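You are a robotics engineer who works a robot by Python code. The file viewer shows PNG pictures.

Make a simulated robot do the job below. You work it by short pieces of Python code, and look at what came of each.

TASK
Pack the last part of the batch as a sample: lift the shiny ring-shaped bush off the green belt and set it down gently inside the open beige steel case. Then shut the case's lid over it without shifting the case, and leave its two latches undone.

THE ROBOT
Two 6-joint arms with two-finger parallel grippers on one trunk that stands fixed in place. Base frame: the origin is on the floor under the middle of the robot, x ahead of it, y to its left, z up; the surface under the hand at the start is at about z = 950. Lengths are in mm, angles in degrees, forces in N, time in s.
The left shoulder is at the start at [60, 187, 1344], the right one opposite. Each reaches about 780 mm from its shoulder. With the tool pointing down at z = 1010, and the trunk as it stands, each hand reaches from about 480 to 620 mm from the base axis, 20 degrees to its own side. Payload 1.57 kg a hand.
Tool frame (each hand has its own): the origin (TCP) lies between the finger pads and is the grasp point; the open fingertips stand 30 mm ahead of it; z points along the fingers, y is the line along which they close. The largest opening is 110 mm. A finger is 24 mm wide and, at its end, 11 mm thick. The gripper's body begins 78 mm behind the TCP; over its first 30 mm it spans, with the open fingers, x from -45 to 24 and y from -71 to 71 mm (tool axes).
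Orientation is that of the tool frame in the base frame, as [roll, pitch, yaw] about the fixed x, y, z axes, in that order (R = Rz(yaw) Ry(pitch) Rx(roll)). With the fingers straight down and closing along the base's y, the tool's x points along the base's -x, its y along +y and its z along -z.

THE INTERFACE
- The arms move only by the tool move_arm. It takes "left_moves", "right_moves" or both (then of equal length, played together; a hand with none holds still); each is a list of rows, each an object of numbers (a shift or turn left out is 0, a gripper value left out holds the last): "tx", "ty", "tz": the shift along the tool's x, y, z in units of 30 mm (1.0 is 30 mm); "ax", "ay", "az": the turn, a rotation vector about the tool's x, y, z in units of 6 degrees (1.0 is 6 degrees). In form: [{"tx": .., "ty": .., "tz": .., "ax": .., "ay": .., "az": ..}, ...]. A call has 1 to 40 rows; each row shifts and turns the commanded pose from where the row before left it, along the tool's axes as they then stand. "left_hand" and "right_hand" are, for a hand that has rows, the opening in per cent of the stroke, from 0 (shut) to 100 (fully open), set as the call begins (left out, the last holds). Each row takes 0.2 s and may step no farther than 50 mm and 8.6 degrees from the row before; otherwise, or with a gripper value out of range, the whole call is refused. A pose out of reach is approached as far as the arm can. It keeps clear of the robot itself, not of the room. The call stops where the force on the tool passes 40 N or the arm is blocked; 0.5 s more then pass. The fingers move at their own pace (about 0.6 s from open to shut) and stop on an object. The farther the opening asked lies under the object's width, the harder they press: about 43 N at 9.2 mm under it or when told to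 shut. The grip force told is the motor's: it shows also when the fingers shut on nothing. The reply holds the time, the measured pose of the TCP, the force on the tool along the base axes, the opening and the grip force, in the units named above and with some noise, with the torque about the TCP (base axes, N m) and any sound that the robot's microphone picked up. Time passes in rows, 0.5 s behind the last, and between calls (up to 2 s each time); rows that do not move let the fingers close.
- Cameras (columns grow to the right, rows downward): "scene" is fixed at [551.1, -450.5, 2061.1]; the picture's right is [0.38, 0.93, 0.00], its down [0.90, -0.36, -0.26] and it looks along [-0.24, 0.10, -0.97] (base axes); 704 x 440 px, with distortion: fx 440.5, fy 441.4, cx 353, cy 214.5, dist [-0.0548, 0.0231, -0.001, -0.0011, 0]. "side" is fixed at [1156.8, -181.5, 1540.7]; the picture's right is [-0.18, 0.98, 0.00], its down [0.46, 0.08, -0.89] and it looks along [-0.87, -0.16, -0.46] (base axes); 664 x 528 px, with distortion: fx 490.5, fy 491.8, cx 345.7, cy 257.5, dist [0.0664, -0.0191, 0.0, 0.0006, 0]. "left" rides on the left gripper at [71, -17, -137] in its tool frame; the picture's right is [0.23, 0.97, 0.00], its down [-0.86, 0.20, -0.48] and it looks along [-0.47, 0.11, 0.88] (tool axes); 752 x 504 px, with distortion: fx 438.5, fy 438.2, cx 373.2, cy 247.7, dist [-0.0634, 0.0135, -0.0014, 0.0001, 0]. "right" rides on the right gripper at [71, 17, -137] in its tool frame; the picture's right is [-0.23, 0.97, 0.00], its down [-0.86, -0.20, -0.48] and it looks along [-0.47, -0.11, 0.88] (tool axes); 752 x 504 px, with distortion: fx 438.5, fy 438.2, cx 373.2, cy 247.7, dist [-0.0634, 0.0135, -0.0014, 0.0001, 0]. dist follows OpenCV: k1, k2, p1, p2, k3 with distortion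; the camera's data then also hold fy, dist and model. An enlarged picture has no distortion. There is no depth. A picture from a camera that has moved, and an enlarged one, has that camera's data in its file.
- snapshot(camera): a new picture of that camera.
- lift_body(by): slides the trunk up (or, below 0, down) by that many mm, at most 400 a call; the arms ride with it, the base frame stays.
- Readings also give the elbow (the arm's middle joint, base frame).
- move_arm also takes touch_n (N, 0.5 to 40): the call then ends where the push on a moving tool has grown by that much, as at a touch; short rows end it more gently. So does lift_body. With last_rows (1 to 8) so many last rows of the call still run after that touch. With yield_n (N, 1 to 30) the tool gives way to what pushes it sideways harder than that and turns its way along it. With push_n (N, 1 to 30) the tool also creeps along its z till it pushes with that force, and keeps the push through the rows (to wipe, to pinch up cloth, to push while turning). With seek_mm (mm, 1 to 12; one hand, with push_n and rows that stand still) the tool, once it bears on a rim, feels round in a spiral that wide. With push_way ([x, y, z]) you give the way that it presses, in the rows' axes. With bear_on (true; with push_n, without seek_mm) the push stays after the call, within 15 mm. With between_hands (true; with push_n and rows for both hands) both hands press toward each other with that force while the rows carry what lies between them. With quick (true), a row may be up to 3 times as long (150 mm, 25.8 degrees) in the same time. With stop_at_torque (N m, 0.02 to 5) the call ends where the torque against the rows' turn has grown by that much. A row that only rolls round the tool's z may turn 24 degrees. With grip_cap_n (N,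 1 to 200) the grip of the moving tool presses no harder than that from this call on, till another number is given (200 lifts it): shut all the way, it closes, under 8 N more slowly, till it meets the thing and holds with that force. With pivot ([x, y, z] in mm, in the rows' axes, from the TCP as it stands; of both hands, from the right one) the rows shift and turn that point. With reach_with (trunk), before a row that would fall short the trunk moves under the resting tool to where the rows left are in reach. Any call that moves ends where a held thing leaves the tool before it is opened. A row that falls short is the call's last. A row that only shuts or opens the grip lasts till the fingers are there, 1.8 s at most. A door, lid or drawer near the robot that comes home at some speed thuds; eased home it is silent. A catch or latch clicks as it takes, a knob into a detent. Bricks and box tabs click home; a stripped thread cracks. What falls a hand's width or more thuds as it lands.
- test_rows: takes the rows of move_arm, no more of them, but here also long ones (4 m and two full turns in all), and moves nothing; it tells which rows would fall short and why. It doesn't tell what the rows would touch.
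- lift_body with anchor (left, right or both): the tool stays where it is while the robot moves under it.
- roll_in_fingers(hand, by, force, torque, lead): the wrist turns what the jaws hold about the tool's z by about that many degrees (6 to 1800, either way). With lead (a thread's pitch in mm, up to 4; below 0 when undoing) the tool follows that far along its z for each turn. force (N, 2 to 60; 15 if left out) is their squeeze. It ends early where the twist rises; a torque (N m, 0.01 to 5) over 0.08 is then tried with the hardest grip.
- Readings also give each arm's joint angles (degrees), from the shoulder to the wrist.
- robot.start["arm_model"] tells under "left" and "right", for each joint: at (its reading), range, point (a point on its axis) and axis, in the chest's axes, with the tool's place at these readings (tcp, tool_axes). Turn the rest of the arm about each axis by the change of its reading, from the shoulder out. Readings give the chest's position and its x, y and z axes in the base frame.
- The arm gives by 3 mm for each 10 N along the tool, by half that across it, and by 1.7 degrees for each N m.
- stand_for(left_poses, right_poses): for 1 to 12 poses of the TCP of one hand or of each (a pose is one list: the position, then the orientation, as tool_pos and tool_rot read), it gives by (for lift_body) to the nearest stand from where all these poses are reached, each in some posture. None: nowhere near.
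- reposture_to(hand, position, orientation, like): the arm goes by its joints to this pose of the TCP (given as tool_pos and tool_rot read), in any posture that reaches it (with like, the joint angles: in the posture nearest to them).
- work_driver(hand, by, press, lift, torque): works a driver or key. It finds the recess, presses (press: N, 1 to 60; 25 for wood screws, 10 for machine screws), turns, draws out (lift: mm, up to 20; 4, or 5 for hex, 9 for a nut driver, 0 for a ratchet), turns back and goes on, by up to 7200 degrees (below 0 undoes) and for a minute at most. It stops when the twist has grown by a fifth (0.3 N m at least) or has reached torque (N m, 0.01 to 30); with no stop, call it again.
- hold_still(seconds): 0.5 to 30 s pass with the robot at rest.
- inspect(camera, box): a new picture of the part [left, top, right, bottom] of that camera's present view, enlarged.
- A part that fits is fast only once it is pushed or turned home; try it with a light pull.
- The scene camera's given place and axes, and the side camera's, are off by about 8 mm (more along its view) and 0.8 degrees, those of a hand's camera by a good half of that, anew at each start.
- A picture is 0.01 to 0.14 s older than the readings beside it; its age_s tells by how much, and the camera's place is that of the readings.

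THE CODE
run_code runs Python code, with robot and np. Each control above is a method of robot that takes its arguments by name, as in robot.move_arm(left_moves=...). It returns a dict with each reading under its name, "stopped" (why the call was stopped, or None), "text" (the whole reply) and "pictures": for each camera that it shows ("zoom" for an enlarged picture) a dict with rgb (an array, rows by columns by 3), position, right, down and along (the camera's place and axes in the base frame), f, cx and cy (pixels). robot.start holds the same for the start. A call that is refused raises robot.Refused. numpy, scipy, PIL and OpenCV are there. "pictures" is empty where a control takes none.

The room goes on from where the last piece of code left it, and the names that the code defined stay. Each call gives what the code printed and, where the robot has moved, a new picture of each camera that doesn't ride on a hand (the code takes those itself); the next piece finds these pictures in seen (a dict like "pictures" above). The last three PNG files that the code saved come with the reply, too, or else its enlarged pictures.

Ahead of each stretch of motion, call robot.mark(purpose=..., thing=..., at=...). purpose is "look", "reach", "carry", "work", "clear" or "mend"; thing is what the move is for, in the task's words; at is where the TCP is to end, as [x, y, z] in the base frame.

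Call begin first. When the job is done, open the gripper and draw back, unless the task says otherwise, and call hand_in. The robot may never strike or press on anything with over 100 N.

Request:
begin()

```text
The code runs in /workdir/runs/start0.
time: 0.0
left_tool_pos: [402.5, -61.5, 1339.0]
left_tool_rot: [179.8, 0.0, -179.9]
left_wrist_force: [0.4, 0.1, 0.1]
left_moment: [0.02, 0.0, 0.04]
left_finger_gap: 110.3
left_grip_force: 0.0
left_joint angles: [-35.9, 29.1, 0.0, 67.2, 0.0, 83.7, 35.9]
left_elbow: [194.2, 87.4, 1576.6]
right_tool_pos: [276.3, -370.3, 1396.5]
right_tool_rot: [179.9, 0.0, -180.0]
right_wrist_force: [-0.1, -0.4, -0.4]
right_moment: [-0.01, 0.02, 0.0]
right_finger_gap: 110.1
right_grip_force: 0.1
right_joint angles: [40.1, -1.1, 0.0, 96.3, 0.0, 84.8, -40.1]
right_elbow: [80.7, -205.0, 1630.1]
trunk travel left (down, up): [-872.0, 118.0]
chest position: [1.4, -1.2, 1345.0]
chest axes: [[1.0, 0.0, -0.0006], [0.0, 1.0, 0.0011], [0.0006, -0.0011, 1.0]]
at 0 s; pictures: scene, side
```

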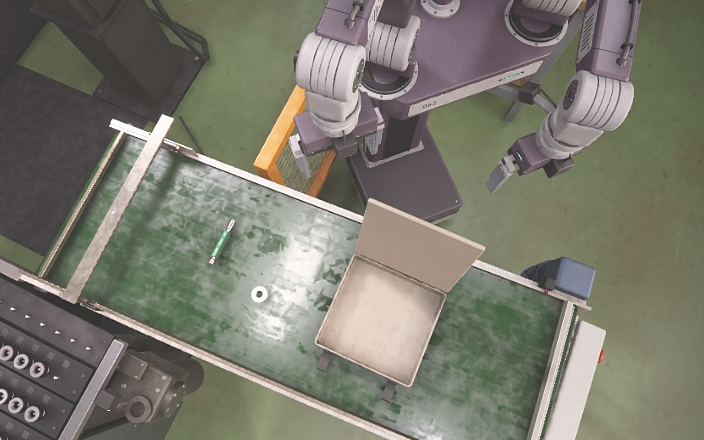

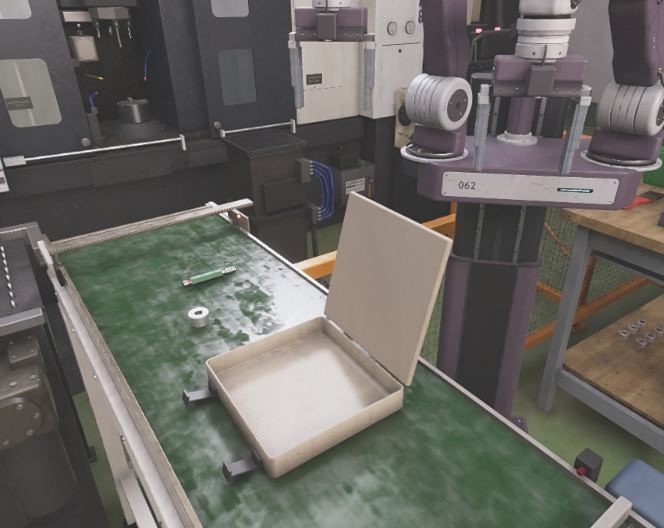

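```python
import cv2, json
from PIL import Image
print(robot.start.keys())
print(json.dumps(robot.start['arm_model'],default=lambda o:np.array(o).tolist()))
for k,p in robot.start['pictures'].items():
    print(k,{a:b for a,b in p.items() if a!='rgb'})
z1=robot.inspect(camera='scene',box=[290,180,510,420])
z2=robot.inspect(camera='side',box=[160,170,480,500])
z3=robot.inspect(camera='side',box=[160,250,260,340])
for z in (z1,z2,z3):
    p=z['pictures']['zoom'];print(p['rgb'].shape,{a:b for a,b in p.items() if a!='rgb'})
```

```text
dict_keys(['stopped', 'text', 'time', 'left_tool_pos', 'left_tool_rot', 'left_wrist_force', 'left_moment', 'left_finger_gap', 'left_grip_force', 'left_joint angles', 'left_elbow', 'right_tool_pos', 'right_tool_rot', 'right_wrist_force', 'right_moment', 'right_finger_gap', 'right_grip_force', 'right_joint angles', 'right_elbow', 'trunk travel left (down, up)', 'chest position', 'chest axes', 'pictures', 'arm_model'])
{"left": {"at": [-35.87, 29.08, 0.0, 67.19, 0.0, 83.73, 35.86], "range": [[-129.0, 129.0], [-18.0, 155.0], [0.0, 0.0], [2.0, 147.0], [-164.0, 164.0], [-55.0, 115.0], [-172.0, 172.0]], "point": [[59.2, 188.7, -99.8], [59.1, 188.8, 0.2], [92.9, 164.5, 75.1], [195.2, 90.6, 233.8], [262.9, 41.7, 258.3], [400.6, -57.9, 239.8], [400.6, -57.9, 169.8]], "axis": [[-0.0006, 0.0011, 1.0], [0.5859, 0.8103, -0.0005], [0.0, 0.0, 0.0], [0.5859, 0.8103, -0.0005], [-0.8056, 0.5826, 0.1081], [0.586, 0.8103, -0.0005], [-0.0007, 0.0011, 1.0]], "slides": [false, false, false, false, false, false, false], "tcp": [400.7, -58.1, -3.2], "tool_axes": [[-1.0, 0.0001, -0.0007], [0.0001, 1.0, -0.0011], [0.0007, -0.0011, -1.0]]}, "right": {"at": [40.11, -1.08, 0.0, 96.29, 0.0, 84.78, -40.11], "range": [[-129.0, 129.0], [-18.0, 155.0], [0.0, 0.0], [2.0, 147.0],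 [-164.0, 164.0], [-55.0, 115.0], [-172.0, 172.0]], "point": [[59.2, -186.0, -99.4], [59.1, -185.9, 0.6], [57.8, -184.8, 86.3], [80.4, -203.6, 286.9], [143.9, -257.1, 312.9], [274.1, -366.8, 297.6], [274.1, -366.9, 227.6]], "axis": [[0.0006, -0.0011, -1.0], [0.6443, 0.7648, -0.0004], [0.0, 0.0, 0.0], [0.6443, 0.7648, -0.0004], [0.7617, -0.6417, -0.0897], [0.6443, 0.7648, -0.0005], [0.0006, -0.0012, -1.0]], "slides": [false, false, false, false, false, false, false], "tcp": [274.2, -367.1, 54.6], "tool_axes": [[-1.0, 0.0001, -0.0006], [0.0001, 1.0, -0.0012], [0.0006, -0.0012, -1.0]]}}
scene {'position': array([ 551.1, -450.5, 2061.1]), 'right': array([0.375, 0.927, 0.   ]), 'down': array([ 0.895 , -0.362 , -0.2606]), 'along': array([-0.2415,  0.0977, -0.9655]), 'f': 440.5, 'cx': 353.0, 'cy': 214.5, 'fy': 441.4, 'dist': array([-0.0548,  0.0231, -0.001 , -0.0011,  0.    ]), 'model': 'radial', 'age_s': 0.119}
right {'position': array([ 205.5, -353.5, 1534.5]), 'right': array([0.226 , 0.9741, 0.0019]), 'down': array([ 0.8549, -0.1993,  0.4791]), 'along': array([ 0.467 , -0.1067, -0.8778]), 'f': 438.5, 'cx': 373.2, 'cy': 247.7, 'fy': 438.2, 'dist': array([-0.0634,  0.0135, -0.0014,  0.0001,  0.    ]), 'model': 'radial', 'age_s': 0.1}
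left {'position': array([ 331. ,  -77.6, 1477.3]), 'right': array([-0.2272,  0.9739,  0.0014]), 'down': array([0.8555, 0.199 , 0.4779]), 'along': array([ 0.4652,  0.1098, -0.8783]), 'f': 438.5, 'cx': 373.2, 'cy': 247.7, 'fy': 438.2, 'dist': array([-0.0634,  0.0135, -0.0014,  0.0001,  0.    ]), 'model': 'radial', 'age_s': 0.092}
side {'position': array([1156.8, -181.5, 1540.7]), 'right': array([-0.1819,  0.9833,  0.    ]), 'down': array([ 0.4571,  0.0846, -0.8854]), 'along': array([-0.8706, -0.1611, -0.4648]), 'f': 490.5, 'cx': 345.7, 'cy': 257.5, 'fy': 491.8, 'dist': array([ 0.0664, -0.0191,  0.    ,  0.0006,  0.    ]), 'model': 'radial', 'age_s': 0.103}
(442, 704, 3) {'position': array([ 551.1, -450.5, 2061.1]), 'right': array([0.375, 0.927, 0.   ]), 'down': array([ 0.895 , -0.362 , -0.2606]), 'along': array([-0.2415,  0.0977, -0.9655]), 'f': 798.3, 'cx': 264.5, 'cy': 62.6, 'age_s': 0.119}
(524, 664, 3) {'position': array([1156.8, -181.5, 1540.7]), 'right': array([-0.1819,  0.9833,  0.    ]), 'down': array([ 0.4571,  0.0846, -0.8854]), 'along': array([-0.8706, -0.1611, -0.4648]), 'f': 789.1, 'cx': 372.6, 'cy': 140.0, 'age_s': 0.103}
(524, 664, 3) {'position': array([1156.8, -181.5, 1540.7]), 'right': array([-0.1819,  0.9833,  0.    ]), 'down': array([ 0.4571,  0.0846, -0.8854]), 'along': array([-0.8706, -0.1611, -0.4648]), 'f': 2868.4, 'cx': 1120.3, 'cy': 43.8, 'age_s': 0.103}
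at 0 s; pictures: 002_zoom.png, 003_zoom.png, 004_zoom.png
```

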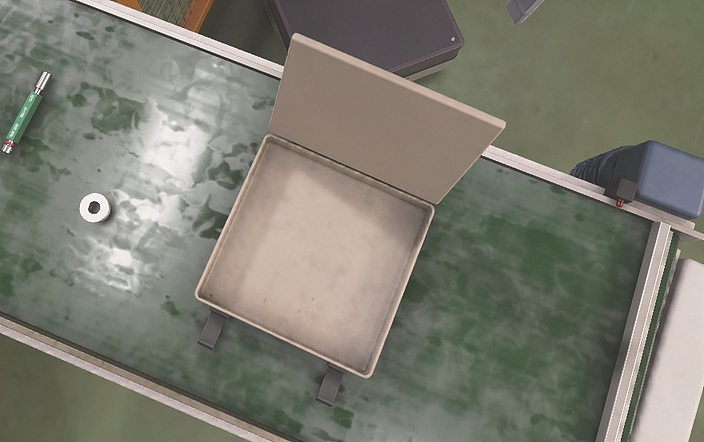

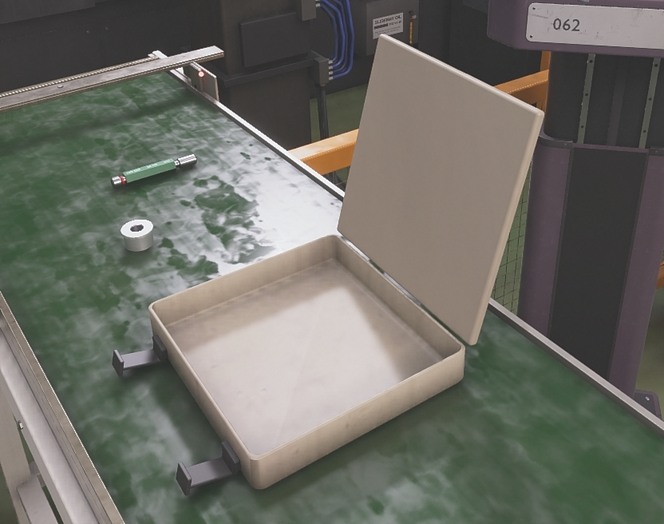

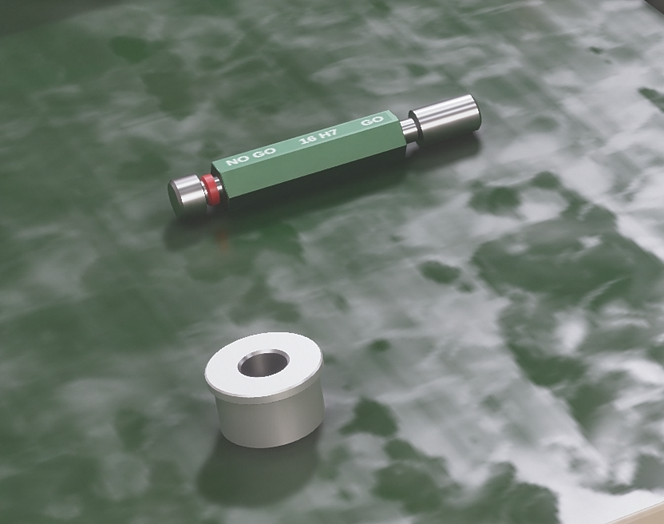

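```python
P0=robot.start['pictures']
Image.fromarray(P0['left']['rgb']).save('l0.png');Image.fromarray(P0['right']['rgb']).save('r0.png')
Z1,Z2,Z3=[z['pictures']['zoom'] for z in (z1,z2,z3)]
def ray(p,u,v):
    fy=p.get('fy',p['f'])
    if 'dist' in p:
        K=np.array([[p['f'],0,p['cx']],[0,fy,p['cy']],[0,0,1.]])
        x,y=cv2.undistortPoints(np.array([[[u,v]]],float),K,np.array(p['dist'],float))[0,0]
    else: x,y=(u-p['cx'])/p['f'],(v-p['cy'])/fy
    d=x*np.array(p['right'])+y*np.array(p['down'])+np.array(p['along'])
    return np.array(p['position'],float),d/np.linalg.norm(d)
def onz(p,u,v,z):
    o,d=ray(p,u,v);return o+d*(z-o[2])/d[2]
def tri(*obs):
    A=np.zeros((3,3));b=np.zeros(3);rs=[ray(*o) for o in obs]
    for o,d in rs:
        M=np.eye(3)-np.outer(d,d);A+=M;b+=M@o
    X=np.linalg.solve(A,b)
    return X,[np.linalg.norm(np.cross(X-o,d)) for o,d in rs]
def proj(p,X):
    X=np.array(X,float)-p['position'];x,y,z=X@p['right'],X@p['down'],X@p['along']
    x=x/z;y=y/z
    if 'dist' in p:
        k1,k2,p1,p2,k3=p['dist'];r=x*x+y*y;s=1+k1*r+k2*r*r
        x,y=x*s+2*p1*x*y+p2*(r+2*x*x),y*s+p1*(r+2*y*y)+2*p2*x*y
    return np.array([p['cx']+p['f']*x,p['cy']+p.get('fy',p['f'])*y]).T
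np.set_printoptions(precision=1,suppress=True)
pts={'bush':((94.5,207),(137,227.5)),'rimBR':((268,134),(338,233)),'rimBL':((436,207),(466,347)),'rimFR':((194,297),(148,306)),'rimFL':((372,379),(256,461)),'lidR':((294,34),(382,35)),'lidL':((505,122),(544,111))}
for k,(a,b) in pts.items(): print(k,*tri((Z1,*a),(Z2,*b)))
```

```text
bush [ 380.4 -630.5  970.4] [np.float64(2.2819292469865373), np.float64(2.281929246986545)]
rimBR [ 377.  -372.2  990.8] [np.float64(3.355817472345722), np.float64(3.355817472345686)]
rimBL [ 551.3 -202.7  992.6] [np.float64(3.681552253340465), np.float64(3.6815522533404903)]
rimFR [ 538.7 -543.8  983.8] [np.float64(0.2935640567110221), np.float64(0.2935640567111883)]
rimFL [ 714.7 -367.8  984.6] [np.float64(3.2866580177199536), np.float64(3.2866580177199354)]
lidR [ 325.8 -324.6 1231.8] [np.float64(0.15884988459444843), np.float64(0.15884988459448848)]
lidL [ 498.3 -150.8 1231.8] [np.float64(4.705101560133201), np.float64(4.705101560133216)]
at 0 s; pictures: l0.png, r0.png
```

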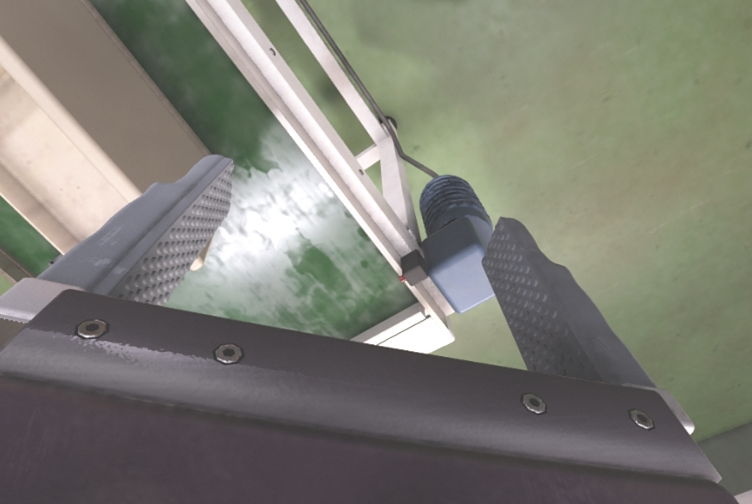

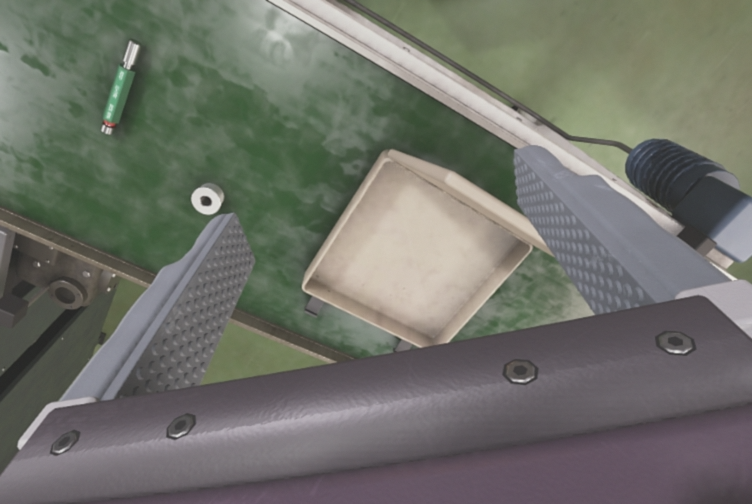

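```python
Z4=robot.inspect(camera='right',box=[290,130,570,360])['pictures']['zoom']
Z5=robot.inspect(camera='right',box=[160,165,260,235])['pictures']['zoom']
Z6=robot.inspect(camera='side',box=[310,180,470,400])['pictures']['zoom']
```

```text
at 0 s; pictures: 005_zoom.png, 006_zoom.png, 007_zoom.png
```

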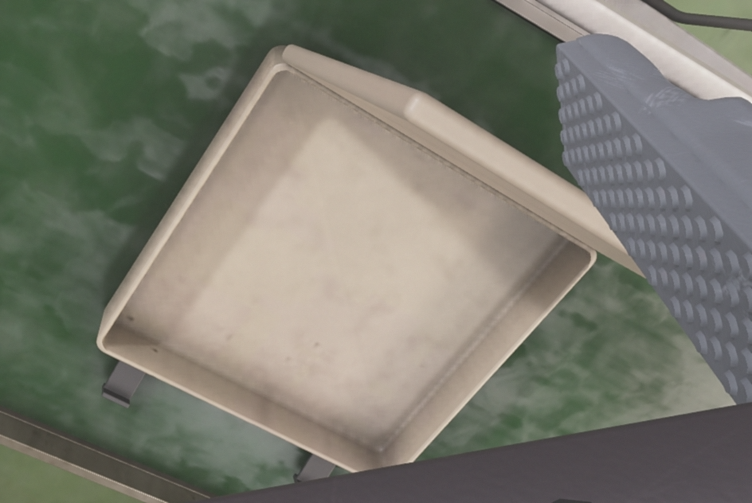

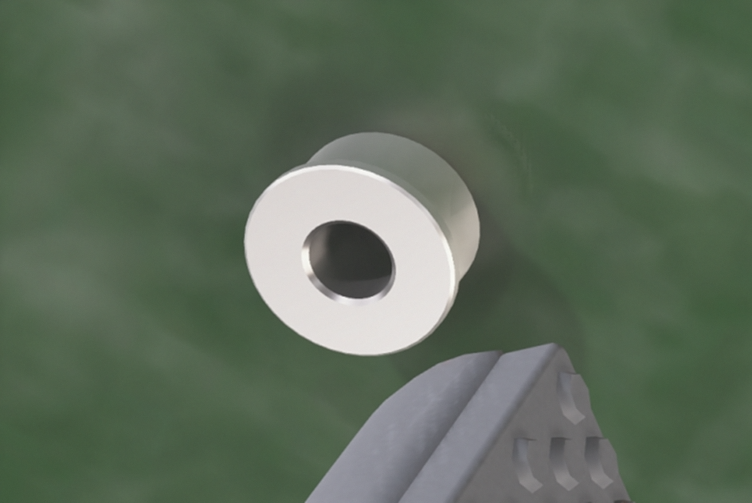

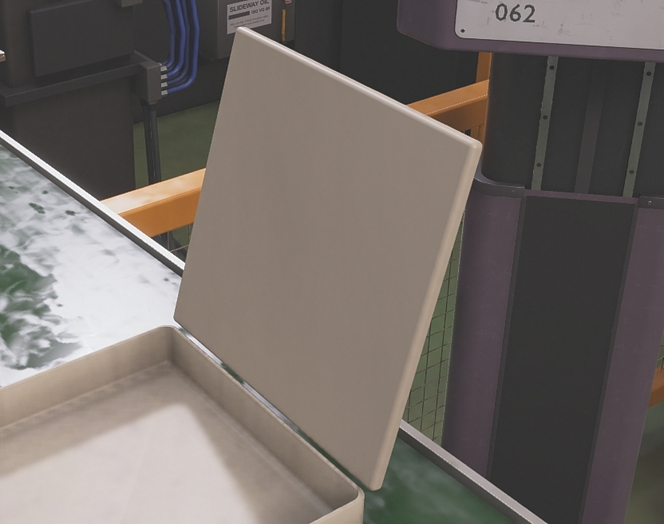

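```python
Z7=robot.inspect(camera='side',box=[170,340,310,490])['pictures']['zoom']
Z8=robot.inspect(camera='side',box=[340,180,460,270])['pictures']['zoom']
Z9=robot.inspect(camera='side',box=[310,305,430,420])['pictures']['zoom']
```

```text
at 0 s; pictures: 008_zoom.png, 009_zoom.png, 010_zoom.png
```

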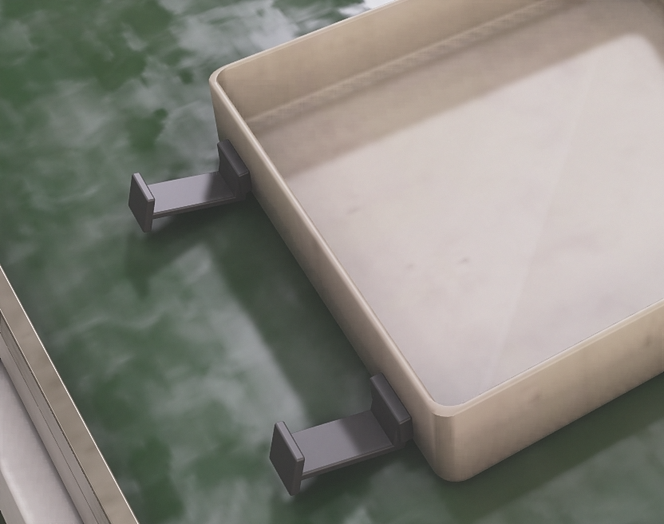

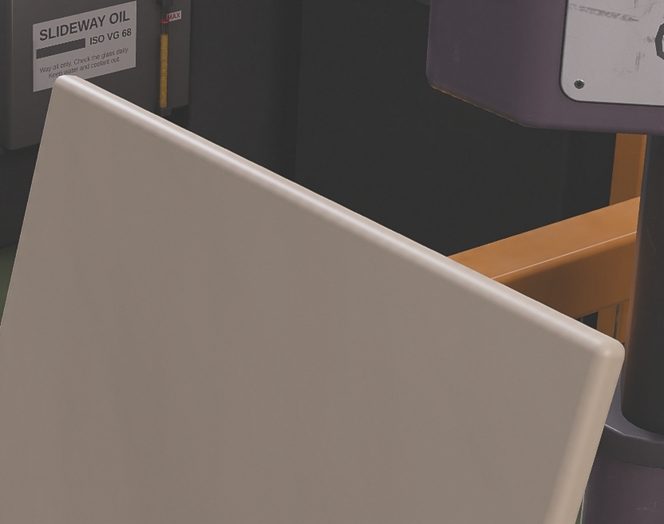

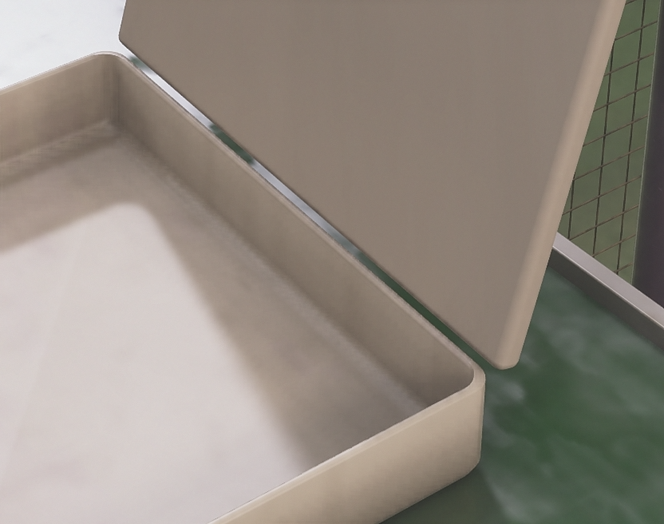

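```python
ZA=robot.inspect(camera='scene',box=[300,245,460,405])['pictures']['zoom']
ZB=robot.inspect(camera='scene',box=[345,190,495,300])['pictures']['zoom']
ZC=robot.inspect(camera='scene',box=[200,258,318,331])['pictures']['zoom']
```

```text
at 0 s; pictures: 011_zoom.png, 012_zoom.png, 013_zoom.png
```

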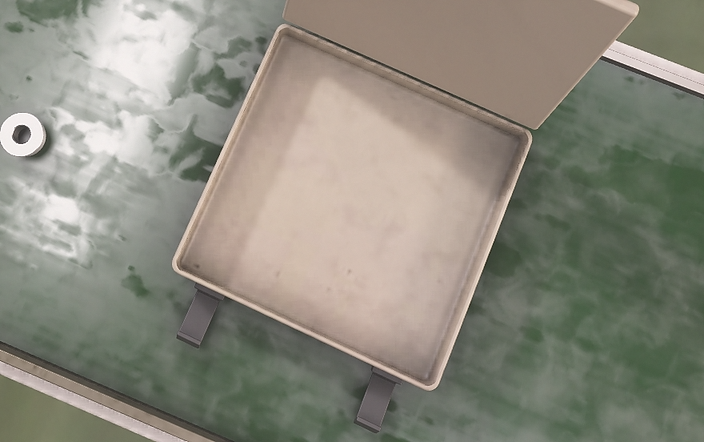

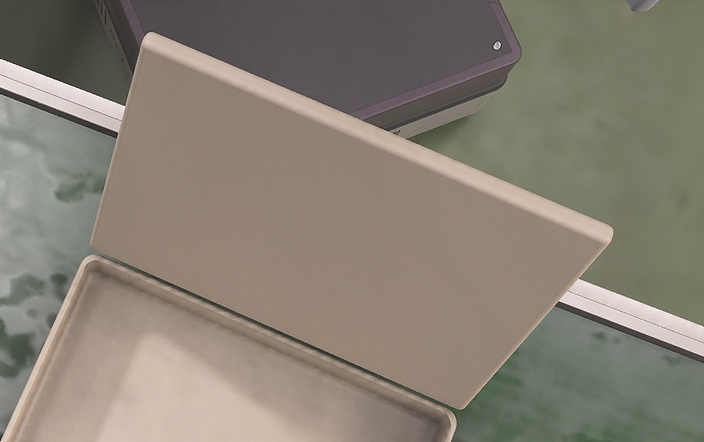

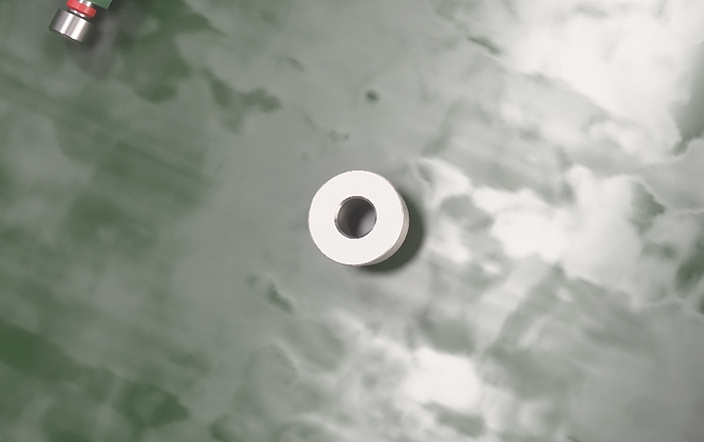

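```python
from scipy.spatial.transform import Rotation as Rot, Slerp
def Rof(rpy): return Rot.from_euler('xyz',rpy,degrees=True).as_matrix()
S=robot.start
ZD=robot.inspect(camera='side',box=[275,30,390,120])['pictures']['zoom']
ZE=robot.inspect(camera='side',box=[465,80,600,185])['pictures']['zoom']
ZF=robot.inspect(camera='scene',box=[275,115,400,190])['pictures']['zoom']
for nm,Z,hand in (('d',ZD,'right'),('e',ZE,'left'),('f',ZF,'right')):
    im=Z['rgb'].copy();R=Rof(S[hand+'_tool_rot']);p=np.array(S[hand+'_tool_pos'])
    for s in (-1,1):
        for x in (-12,0,12):
            for y in (55,66):
                u=proj(Z,p+R@np.array([x,s*y,30]));cv2.circle(im,tuple(int(round(a)) for a in u),1,(255,0,0),-1)
    Image.fromarray(im).save(nm+'.png')
```

```text
at 0 s; pictures: d.png, e.png, f.png
```

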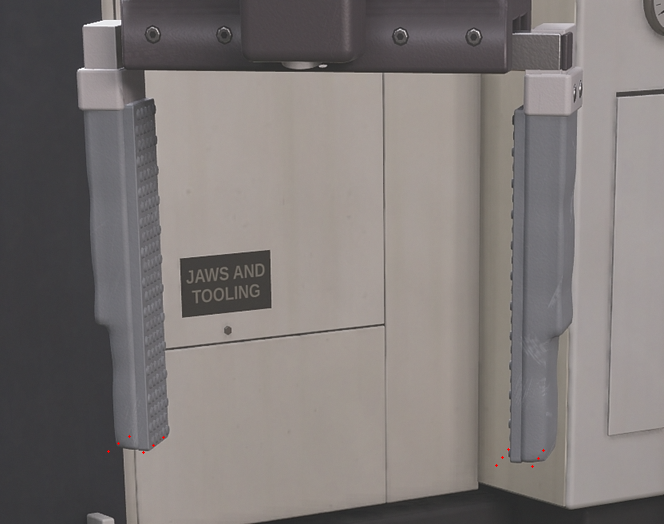

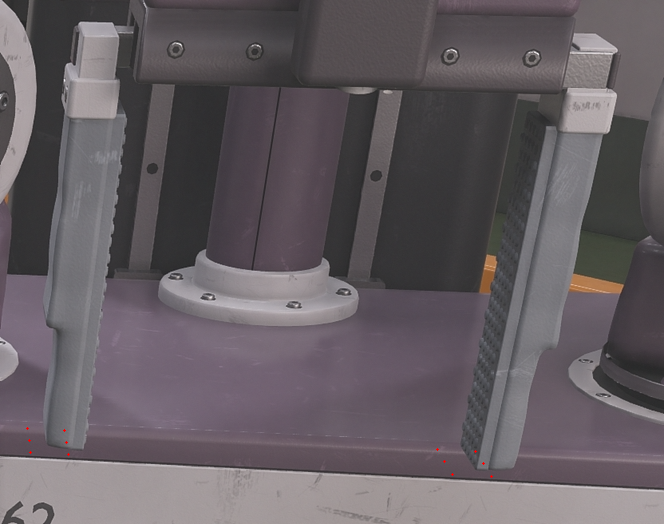

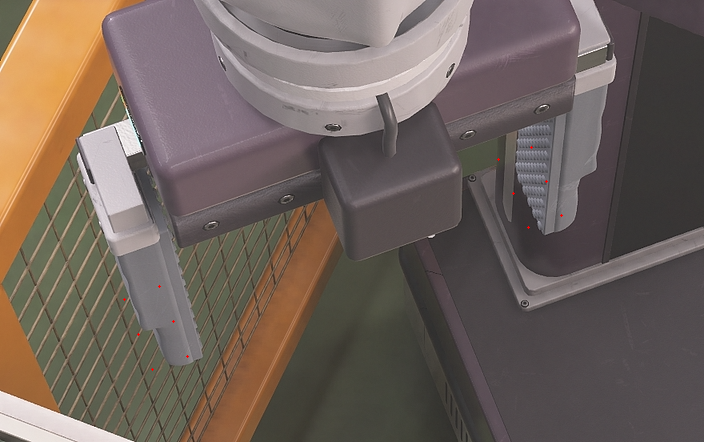

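```python
from scipy.optimize import least_squares
from scipy.ndimage import map_coordinates, gaussian_filter
def refine(Z,a,b,n=14,w=3.5):
    im=Z['rgb'].astype(float);a=np.array(a,float);b=np.array(b,float);d=(b-a)/np.linalg.norm(b-a);nr=np.array([-d[1],d[0]])
    ts=np.arange(-w,w+.01,.25);out=[]
    ss=np.linspace(0,1,n)
    for s in ss:
        c=a+(b-a)*s;g=np.zeros(len(ts))
        for ch in range(3):
            v=0
            for k in (-2,-1,0,1,2):
                P=c+k*d+ts[:,None]*nr
                v=v+map_coordinates(im[...,ch],(P+.7*nr).T[::-1],order=1)-map_coordinates(im[...,ch],(P-.7*nr).T[::-1],order=1)
            g+=v**2
        out.append(ts[g.argmax()])
    out=np.array(out)
    r=least_squares(lambda q:q[0]+q[1]*ss-out,[np.median(out),0],loss='cauchy',f_scale=.5).x
    return a+nr*r[0],b+nr*(r[0]+r[1])
def adj(p,q):
    R=Rot.from_rotvec(np.radians(q[3:6])).as_matrix();o=dict(p)
    o['position']=np.array(p['position'])+q[:3]
    for k in('right','down','along'):o[k]=R@np.array(p[k])
    return o
E=[('scene',ZA,'rimR',(270,42),(178,248)),('scene',ZA,'rimF',(232,300),(368,363)),('scene',ZA,'rimL',(443,375),(528,150)),('scene',ZA,'rimB',(300,30),(515,122)),
('scene',ZB,'lidRi',(94,225),(138,60)),('scene',ZB,'lidTo',(170,39),(595,220)),('scene',ZB,'lidLi',(600,254),(475,397)),
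('side',Z6,'lidRi',(178,300),(232,50)),('side',Z6,'lidTo',(260,35),(465,135)),('side',Z6,'lidLo',(478,165),(387,470)),('side',Z9,'lidBi',(150,68),(470,349)),
('side',Z2,'rimR',(170,296),(320,238)),('side',Z9,'rimB',(150,77),(460,352)),('side',Z2,'botL',(280,481),(450,388)),('side',Z7,'botF',(258,204),(366,372)),
('side',Z7,'rimL',(475,407),(650,316)),
('right',Z4,'rimF',(150,375),(300,448)),('right',Z4,'rimL',(430,447),(588,272)),('right',Z4,'botR',(115,292),(262,64)),('right',Z4,'lidRo',(305,49),(405,86)),('right',Z4,'lidTo',(440,103),(570,183))]
E2=[(c,Z,n,*refine(Z,a,b)) for c,Z,n,a,b in E]
Rr=Rof(S['right_tool_rot']);pr=np.array(S['right_tool_pos']);Rl=Rof(S['left_tool_rot']);pl=np.array(S['left_tool_pos'])
KP=[('side',ZD,pr+Rr@[-12,-55,30],(152,450)),('side',ZD,pr+Rr@[-12,55,30],(509,461)),('side',ZE,pl+Rl@[-12,-55,30],(87,449)),('side',ZE,pl+Rl@[-12,55,30],(475,469)),
('scene',ZF,pr+Rr@[-12,-55,30],(203,357)),('scene',ZF,pr+Rr@[-12,55,30],(543,235))]
BU=[('scene',ZC,(355.5,217.5)),('side',Z3,(264,363.5)),('right',Z5,(349,261))]
def frame(g):
    O=g[:3];ya=np.radians(g[3]);h=np.array([np.cos(ya),np.sin(ya),0]);f=np.array([np.sin(ya),-np.cos(ya),0]);return O,h,f,np.array([0,0,1.])
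def edges(g):
    O,h,f,u=frame(g);W,D,H,al,t,L,bf,bz,e=g[4:13];al=np.radians(al)
    r=f*np.cos(al)+u*np.sin(al);n=-f*np.sin(al)+u*np.cos(al);B=O+bf*f+bz*u
    return {'rimR':(O,O+D*f),'rimL':(O+W*h,O+W*h+D*f),'rimB':(O,O+W*h),'rimF':(O+D*f,O+D*f+W*h),
    'botR':(O-H*u,O+D*f-H*u),'botL':(O+W*h-H*u,O+W*h+D*f-H*u),'botF':(O+D*f-H*u,O+D*f+W*h-H*u),
    'lidRi':(B-e*h,B-e*h+L*r),'lidRo':(B-e*h+t*n,B-e*h+t*n+L*r),'lidLi':(B+(W+e)*h,B+(W+e)*h+L*r),'lidLo':(B+(W+e)*h+t*n,B+(W+e)*h+t*n+L*r),
    'lidTo':(B+L*r+t*n,B+L*r+t*n+W*h),'lidTi':(B+L*r,B+L*r+W*h),'lidBi':(B,B+W*h)}
ci={'scene':0,'side':1,'right':2}
def res(x):
    g=x[18:31];bu=x[31:34];ed=edges(g);out=[]
    for c,Z,n,a,b in E2:
        p=adj(Z,x[6*ci[c]:6*ci[c]+6]);A,B=ed[n];dl=(B-A)/np.linalg.norm(B-A)
        for q in(a,b):
            o,d=ray(p,*q);m=np.cross(d,dl);out.append((A-o)@m/np.linalg.norm(m)/0.8)
    for c,Z,X,uv in KP:
        p=adj(Z,x[6*ci[c]:6*ci[c]+6]);out+=list((proj(p,X)-uv)*((X-p['position'])@p['along'])/p['f']/1.2)
    for c,Z,uv in BU:
        p=adj(Z,x[6*ci[c]:6*ci[c]+6]);out+=list((proj(p,bu)-uv)*((bu-p['position'])@p['along'])/p['f']/.5)
    for c,(sp,sa) in {'scene':(6,.5),'side':(6,.5),'right':(3,.3)}.items():
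        q=x[6*ci[c]:6*ci[c]+6];out+=list(q[:3]/sp)+list(q[3:]/sa)
    return np.array(out)
x0=np.r_[np.zeros(18),373,-372,990,45,248,240,45,107,10,248,-4,4,0,380,-630,970]
sol=least_squares(res,x0,loss='soft_l1');x=sol.x
np.set_printoptions(precision=2,suppress=True,linewidth=160)
sd=np.sqrt(np.diag(np.linalg.inv(sol.jac.T@sol.jac)))
print(x[:18].reshape(3,6));print('O,yaw,W,D,H,al,t,L,bf,bz,e',x[18:31]);print(sd[18:31]);print('bush',x[31:],sd[31:]);print(res(x))
G=x[18:31].copy();BUSH=x[31:34].copy();CAL={c:x[6*i:6*i+6].copy() for c,i in ci.items()}
for nm,c,Z in(('a','scene',Z1),('b','side',Z2),('c','right',Z4)):
    im=cv2.resize(Z['rgb'],None,fx=2,fy=2,interpolation=cv2.INTER_CUBIC);p=adj(Z,CAL[c])
    for n,(A,B) in edges(G).items():
        cv2.line(im,tuple(int(round(v*2+.5)) for v in proj(p,A)),tuple(int(round(v*2+.5)) for v in proj(p,B)),(255,0,0),1)
    Image.fromarray(im).save(nm+'.png')
```

```text
[[ 4.5   0.88 10.13 -0.07  0.17  1.07]
 [-4.77 -4.98 -2.47 -0.14 -0.01 -0.05]
 [ 2.83 -3.18 -7.05 -0.19 -0.28 -0.19]]
O,yaw,W,D,H,al,t,L,bf,bz,e [ 370.47 -377.98  989.57   45.04  249.47  240.16   37.03  104.86    8.45  248.01   -0.8     3.48   -0.71]
[1.74 1.24 1.97 0.26 1.05 1.08 1.33 0.27 1.6  1.77 1.19 1.56 0.7 ]
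bush [ 382.66 -634.57  972.89] [1.97 1.83 2.27]
[ 0.3   0.   -0.26 -0.5  -0.37 -0.22  0.42  0.11  0.16 -0.04  0.13 -0.39  0.61 -0.21  0.08  0.03  0.07  0.04 -0.14 -0.06  0.04 -0.04 -0.48 -0.15 -0.34 -0.29
  0.34 -0.13  0.09  0.2   0.18 -0.04 -0.06  0.7   0.07  0.5   0.2   0.01  0.16 -0.46  0.06  0.24  0.16 -0.28 -0.05 -0.14 -0.12  0.41 -0.15  0.11  0.18  0.1
 -0.32  0.28 -0.44 -0.09 -0.04 -0.04  0.48  0.03  0.75  0.15  1.69 -0.14  0.35  2.14 -0.8  -0.83 -0.41 -0.29 -0.03 -0.1   0.94 -1.06 -2.35 -0.64 -0.94 -0.64]
at 0 s; pictures: a.png, b.png, c.png
```

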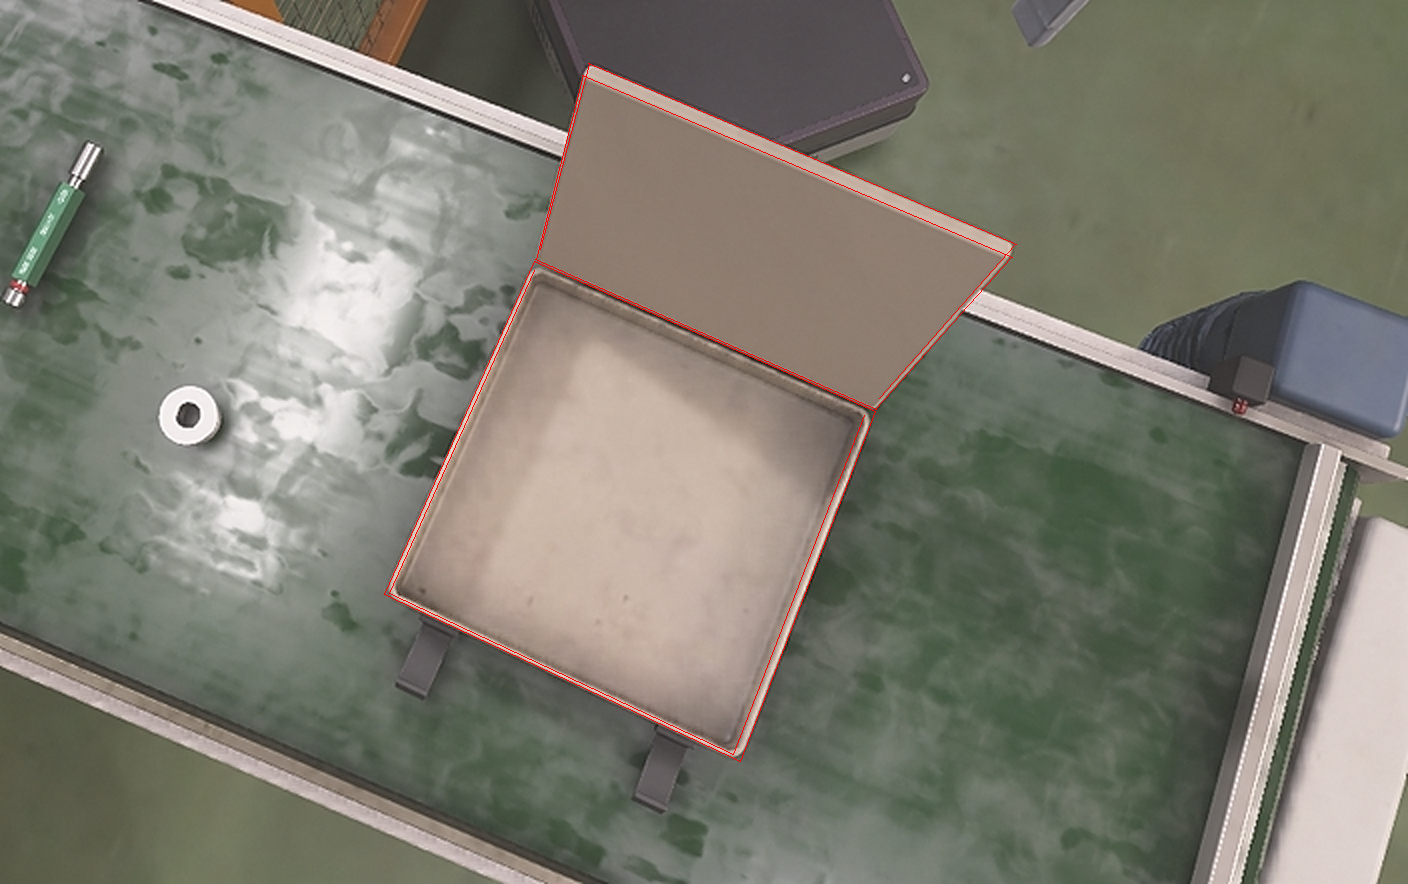

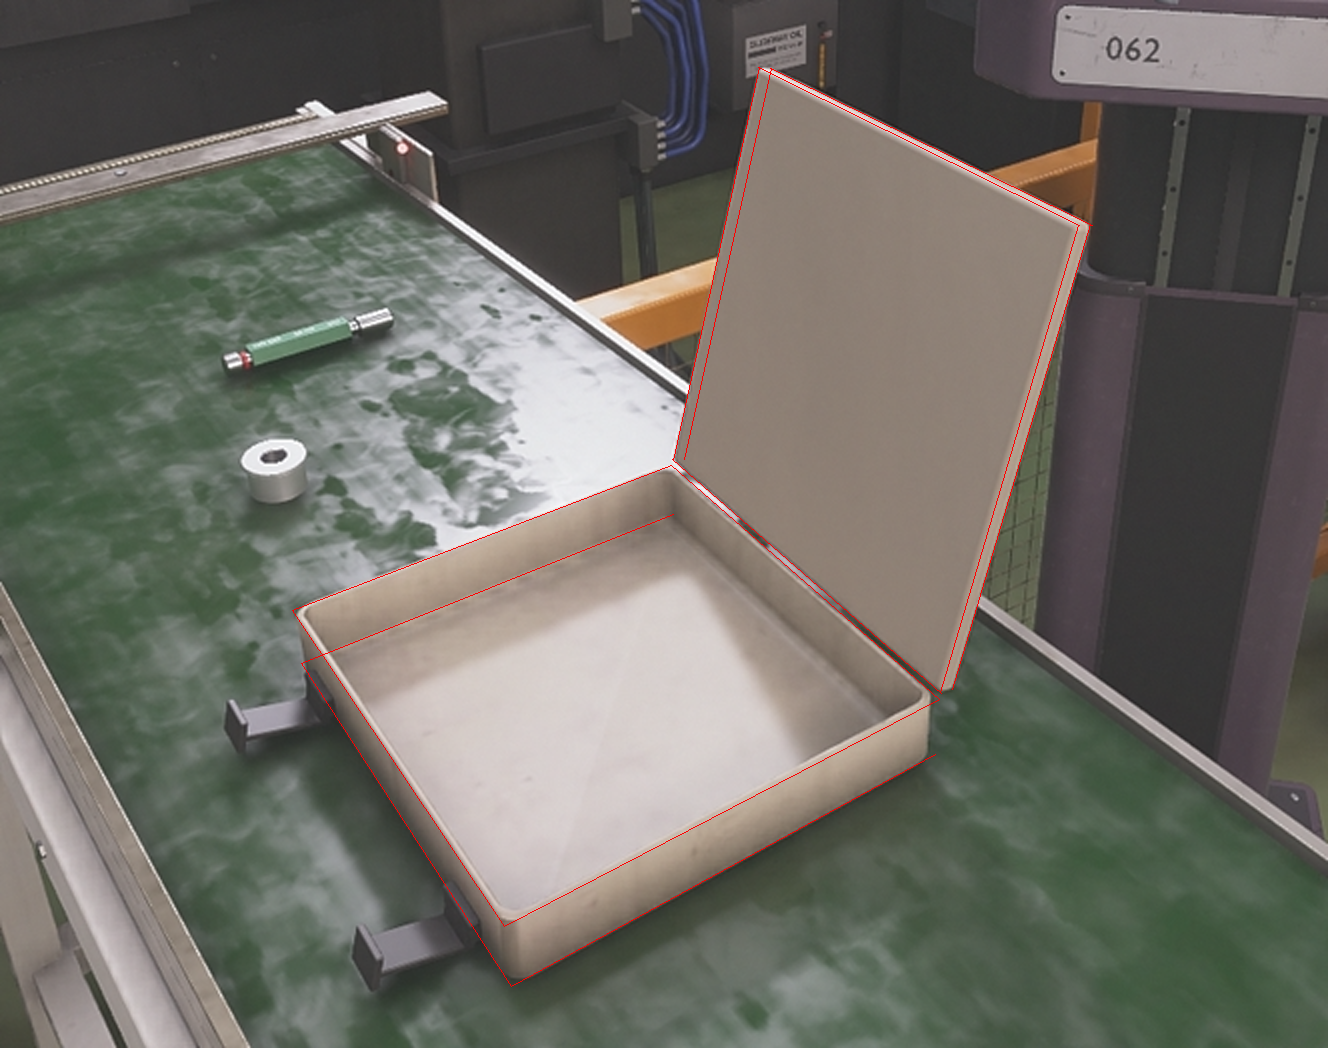

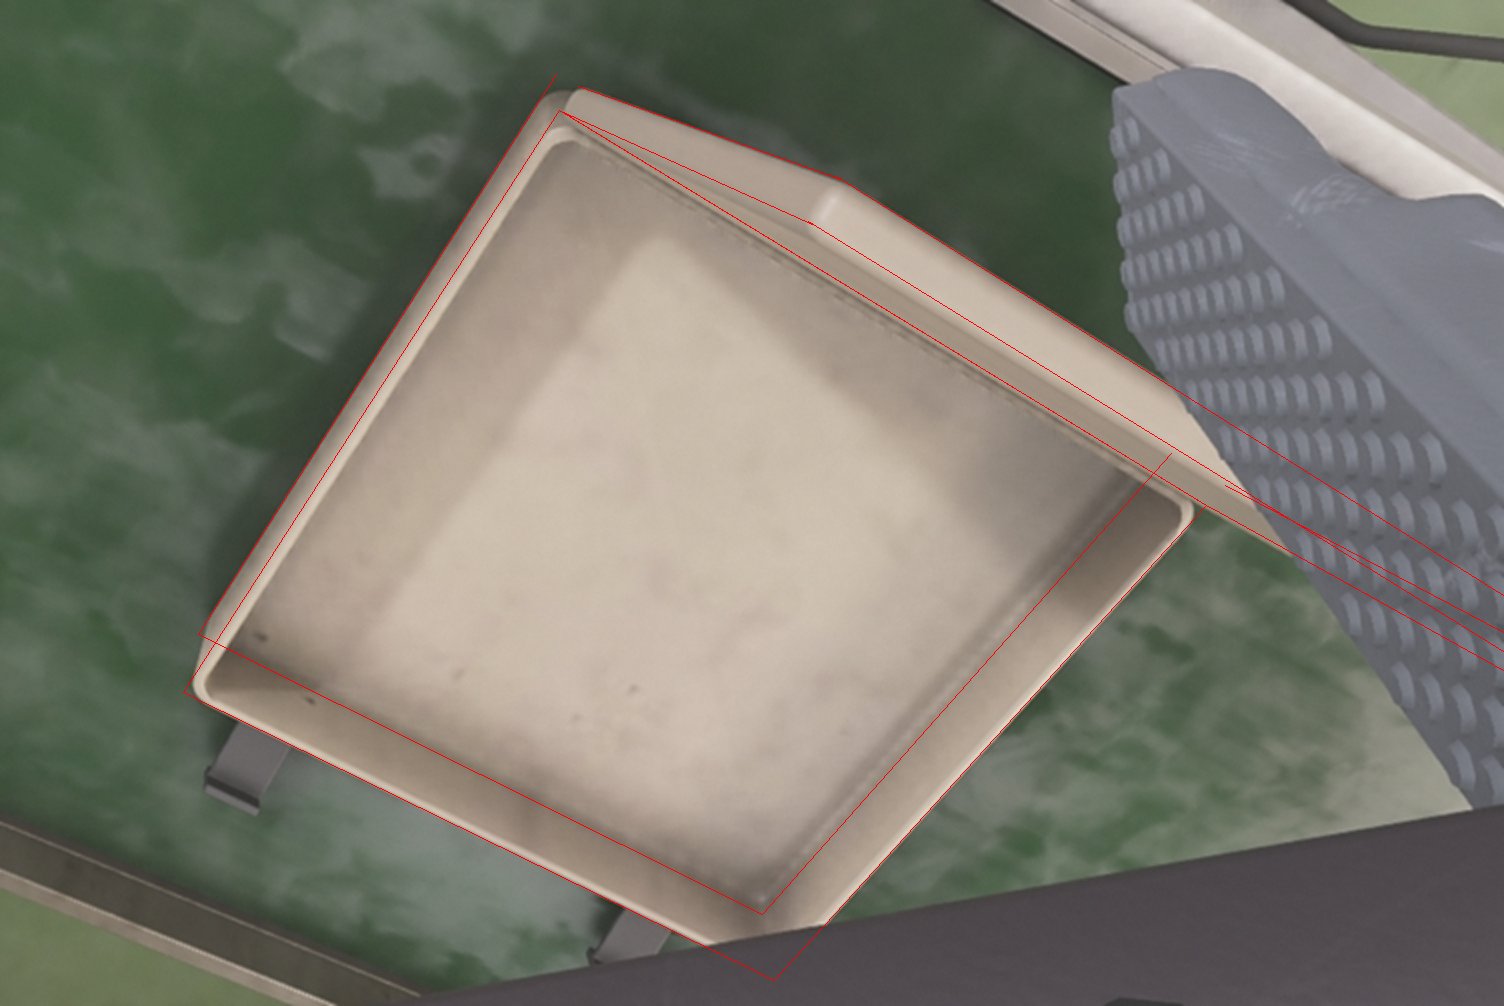

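```python
O,h,f,u=frame(G);W,D=G[4],G[5]
# bush size overlay
for nm,c,Z in(('a','side',Z3),('b','right',Z5)):
    im=Z['rgb'].copy();p=adj(Z,CAL[c]);th=np.linspace(0,2*np.pi,60)
    for r_,dz,col in((20,0,(255,0,0)),(18,-22,(0,0,255)),(18,-25,(255,0,255))):
        for q in proj(p,BUSH+np.c_[r_*np.cos(th),r_*np.sin(th),dz+0*th]): cv2.circle(im,tuple(int(round(v)) for v in q),1,col,-1)
    Image.fromarray(im).save(nm+'.png')
AM=S['arm_model']['right'];JI=[0,1,3,4,5,6]
AT=np.array(AM['at'])[JI];RG=np.array(AM['range'])[JI];PT=np.array(AM['point'])[JI];AX=np.array(AM['axis'])[JI];AX/=np.linalg.norm(AX,axis=1)[:,None]
CP=np.array(S['chest position']);CA=np.array(S['chest axes']).T
def fk(q,dz=0):
    R=np.eye(3);t=np.zeros(3);P=[]
    for i in range(6):
        P.append(R@PT[i]+t)
        Ri=Rot.from_rotvec(AX[i]*np.radians(q[i]-AT[i])).as_matrix()
        t=t+R@(PT[i]-Ri@PT[i]);R=R@Ri
    c=CP+[0,0,dz]
    return CA@(R@np.array(AM['tcp'])+t)+c,CA@R@np.array(AM['tool_axes']).T,np.array(P)@CA.T+c
def ik(p,R,q0,dz=0):
    def r(q):
        a,b,_=fk(q,dz);return np.r_[a-p,200*Rot.from_matrix(b@R.T).as_rotvec()]
    s=least_squares(r,np.clip(q0,RG[:,0]+.1,RG[:,1]-.1),bounds=(RG[:,0],RG[:,1]));return s.x,np.linalg.norm(s.fun)
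print(fk(AT))
def lidframe(al):
    a=np.radians(al);return f*np.cos(a)+u*np.sin(a),-f*np.sin(a)+u*np.cos(a)
HG=O-1.5*f+1.5*u
def liddist(X,al):
    r,n=lidframe(al);Y=np.atleast_2d(X)-HG;c=np.c_[Y@h,Y@r,Y@n]
    d=np.maximum(np.array([0,0,-1.5])-c,c-np.array([W,251,9]));return np.linalg.norm(np.maximum(d,0),axis=1)+np.minimum(d.max(1),0)
def clear(q,al,dz=0):
    p,R,P=fk(q,dz);s=np.linspace(0,1,12)[:,None]
    body=np.array([[a,b,c] for a in(-45,-10,24) for b in(-71,-35,0,35,71) for c in(-78,-108,-140)])
    return dict(upper=liddist(P[1]+(P[2]-P[1])*s,al).min()-55,fore=liddist(P[3]+(P[4]-P[3])*s,al).min()-45,wrist=liddist(P[4]+(p-110*R[:,2]-P[4])*s,al).min()-50,
      body=liddist(p+body@R.T,al).min(),cam=liddist(p+R@[71,17,-137],al).min()-35)
def Rtool(az,tilt):
    a=np.radians(az);t=np.radians(tilt);d=np.array([np.cos(a),np.sin(a),0]);z=d*np.sin(t)-u*np.cos(t);y=np.array([-d[1],d[0],0]);return np.c_[np.cross(y,z),y,z]
for tilt in(10,15,20,25):
    R=Rtool(-54,tilt);p=np.r_[BUSH[:2],958]-30*R[:,2];q,e=ik(p,R,AT);print('pick',tilt,q,round(e,1),{k:round(v) for k,v in clear(q,105).items()})
    for hh,ff in((125,120),(100,140),(80,140),(65,140)):
        c=O+hh*h+ff*f;az=np.degrees(np.arctan2(c[1]+187,c[0]-60));R=Rtool(az,tilt);p=np.r_[c[:2],962]-30*R[:,2];q,e=ik(p,R,AT)
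        print('   place',hh,ff,round(az),q,round(e,1),{k:round(v) for k,v in clear(q,105).items()})
```

```text
(array([ 275.63, -368.36, 1399.03]), array([[-1.,  0.,  0.],
       [ 0.,  1., -0.],
       [ 0., -0., -1.]]), array([[  60.54, -187.09, 1245.36],
       [  60.5 , -187.1 , 1345.36],
       [  81.97, -205.12, 1631.63],
       [ 145.49, -258.64, 1657.53],
       [ 275.68, -368.33, 1642.03],
       [ 275.64, -368.35, 1572.03]]))
pick 10 [54.27 80.72 48.12  0.08 41.16 -0.33] 0.0 {'upper': 124, 'fore': 146, 'wrist': 202, 'body': 197, 'cam': 151}
   place 125 120 -21 [21.18 72.3  67.23  0.01 30.47 -0.02] 0.0 {'upper': 114, 'fore': 65, 'wrist': 73, 'body': 70, 'cam': 19}
   place 100 140 -25 [24.55 74.08 62.82  0.01 33.09 -0.02] 0.0 {'upper': 104, 'fore': 74, 'wrist': 91, 'body': 92, 'cam': 37}
   place 80 140 -27 [26.61 72.77 66.06  0.01 31.16 -0.03] 0.0 {'upper': 110, 'fore': 76, 'wrist': 91, 'body': 94, 'cam': 36}
   place 65 140 -28 [28.19 71.93 68.16  0.01 29.9  -0.03] 0.0 {'upper': 114, 'fore': 78, 'wrist': 91, 'body': 95, 'cam': 36}
pick 15 [54.29 75.81 61.26  0.16 27.92 -0.42] 0.0 {'upper': 140, 'fore': 149, 'wrist': 189, 'body': 187, 'cam': 141}
   place 125 120 -21 [21.18 69.3  76.6   0.01 19.09 -0.03] 0.0 {'upper': 129, 'fore': 53, 'wrist': 61, 'body': 61, 'cam': 5}
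   place 100 140 -25 [24.55 70.72 72.88  0.02 21.4  -0.03] 0.0 {'upper': 121, 'fore': 65, 'wrist': 80, 'body': 83, 'cam': 23}
   place 80 140 -27 [26.61 69.67 75.61  0.02 19.71 -0.04] 0.0 {'upper': 125, 'fore': 66, 'wrist': 79, 'body': 85, 'cam': 22}
   place 65 140 -28 [28.19 68.99 77.41  0.02 18.59 -0.04] 0.0 {'upper': 128, 'fore': 67, 'wrist': 79, 'body': 86, 'cam': 22}
pick 20 [54.3  72.83 71.01  0.37 16.15 -0.64] 0.0 {'upper': 150, 'fore': 145, 'wrist': 170, 'body': 173, 'cam': 131}
   place 125 120 -21 [21.18 67.42 84.36  0.04  8.22 -0.05] 0.0 {'upper': 137, 'fore': 38, 'wrist': 42, 'body': 49, 'cam': -8}
   place 100 140 -25 [24.55 68.59 81.05  0.04 10.36 -0.05] 0.0 {'upper': 130, 'fore': 51, 'wrist': 60, 'body': 70, 'cam': 9}
   place 80 140 -27 [26.61 67.73 83.47  0.05  8.79 -0.07] 0.0 {'upper': 134, 'fore': 51, 'wrist': 58, 'body': 71, 'cam': 8}
   place 65 140 -28 [28.19 67.17 85.08  0.06  7.75 -0.08] 0.0 {'upper': 136, 'fore': 51, 'wrist': 58, 'body': 72, 'cam': 8}
pick 25 [54.32 71.13 78.77  1.51  5.1  -1.79] 0.0 {'upper': 155, 'fore': 137, 'wrist': 151, 'body': 160, 'cam': 122}
   place 125 120 -21 [21.18 66.52 90.85 -0.14 -2.37  0.12] 0.0 {'upper': 141, 'fore': 21, 'wrist': 20, 'body': 35, 'cam': -21}
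   place 100 140 -25 [24.55 67.49 87.82 -1.35 -0.32  1.33] 0.0 {'upper': 135, 'fore': 34, 'wrist': 37, 'body': 56, 'cam': -4}
   place 80 140 -27 [26.61 66.78 90.03 -0.27 -1.82  0.25] 0.0 {'upper': 138, 'fore': 34, 'wrist': 36, 'body': 57, 'cam': -5}
   place 65 140 -28 [28.19 66.31 91.51 -0.19 -2.82  0.17] 0.0 {'upper': 140, 'fore': 34, 'wrist': 35, 'body': 59, 'cam': -5}
at 0 s; pictures: a.png, b.png
```

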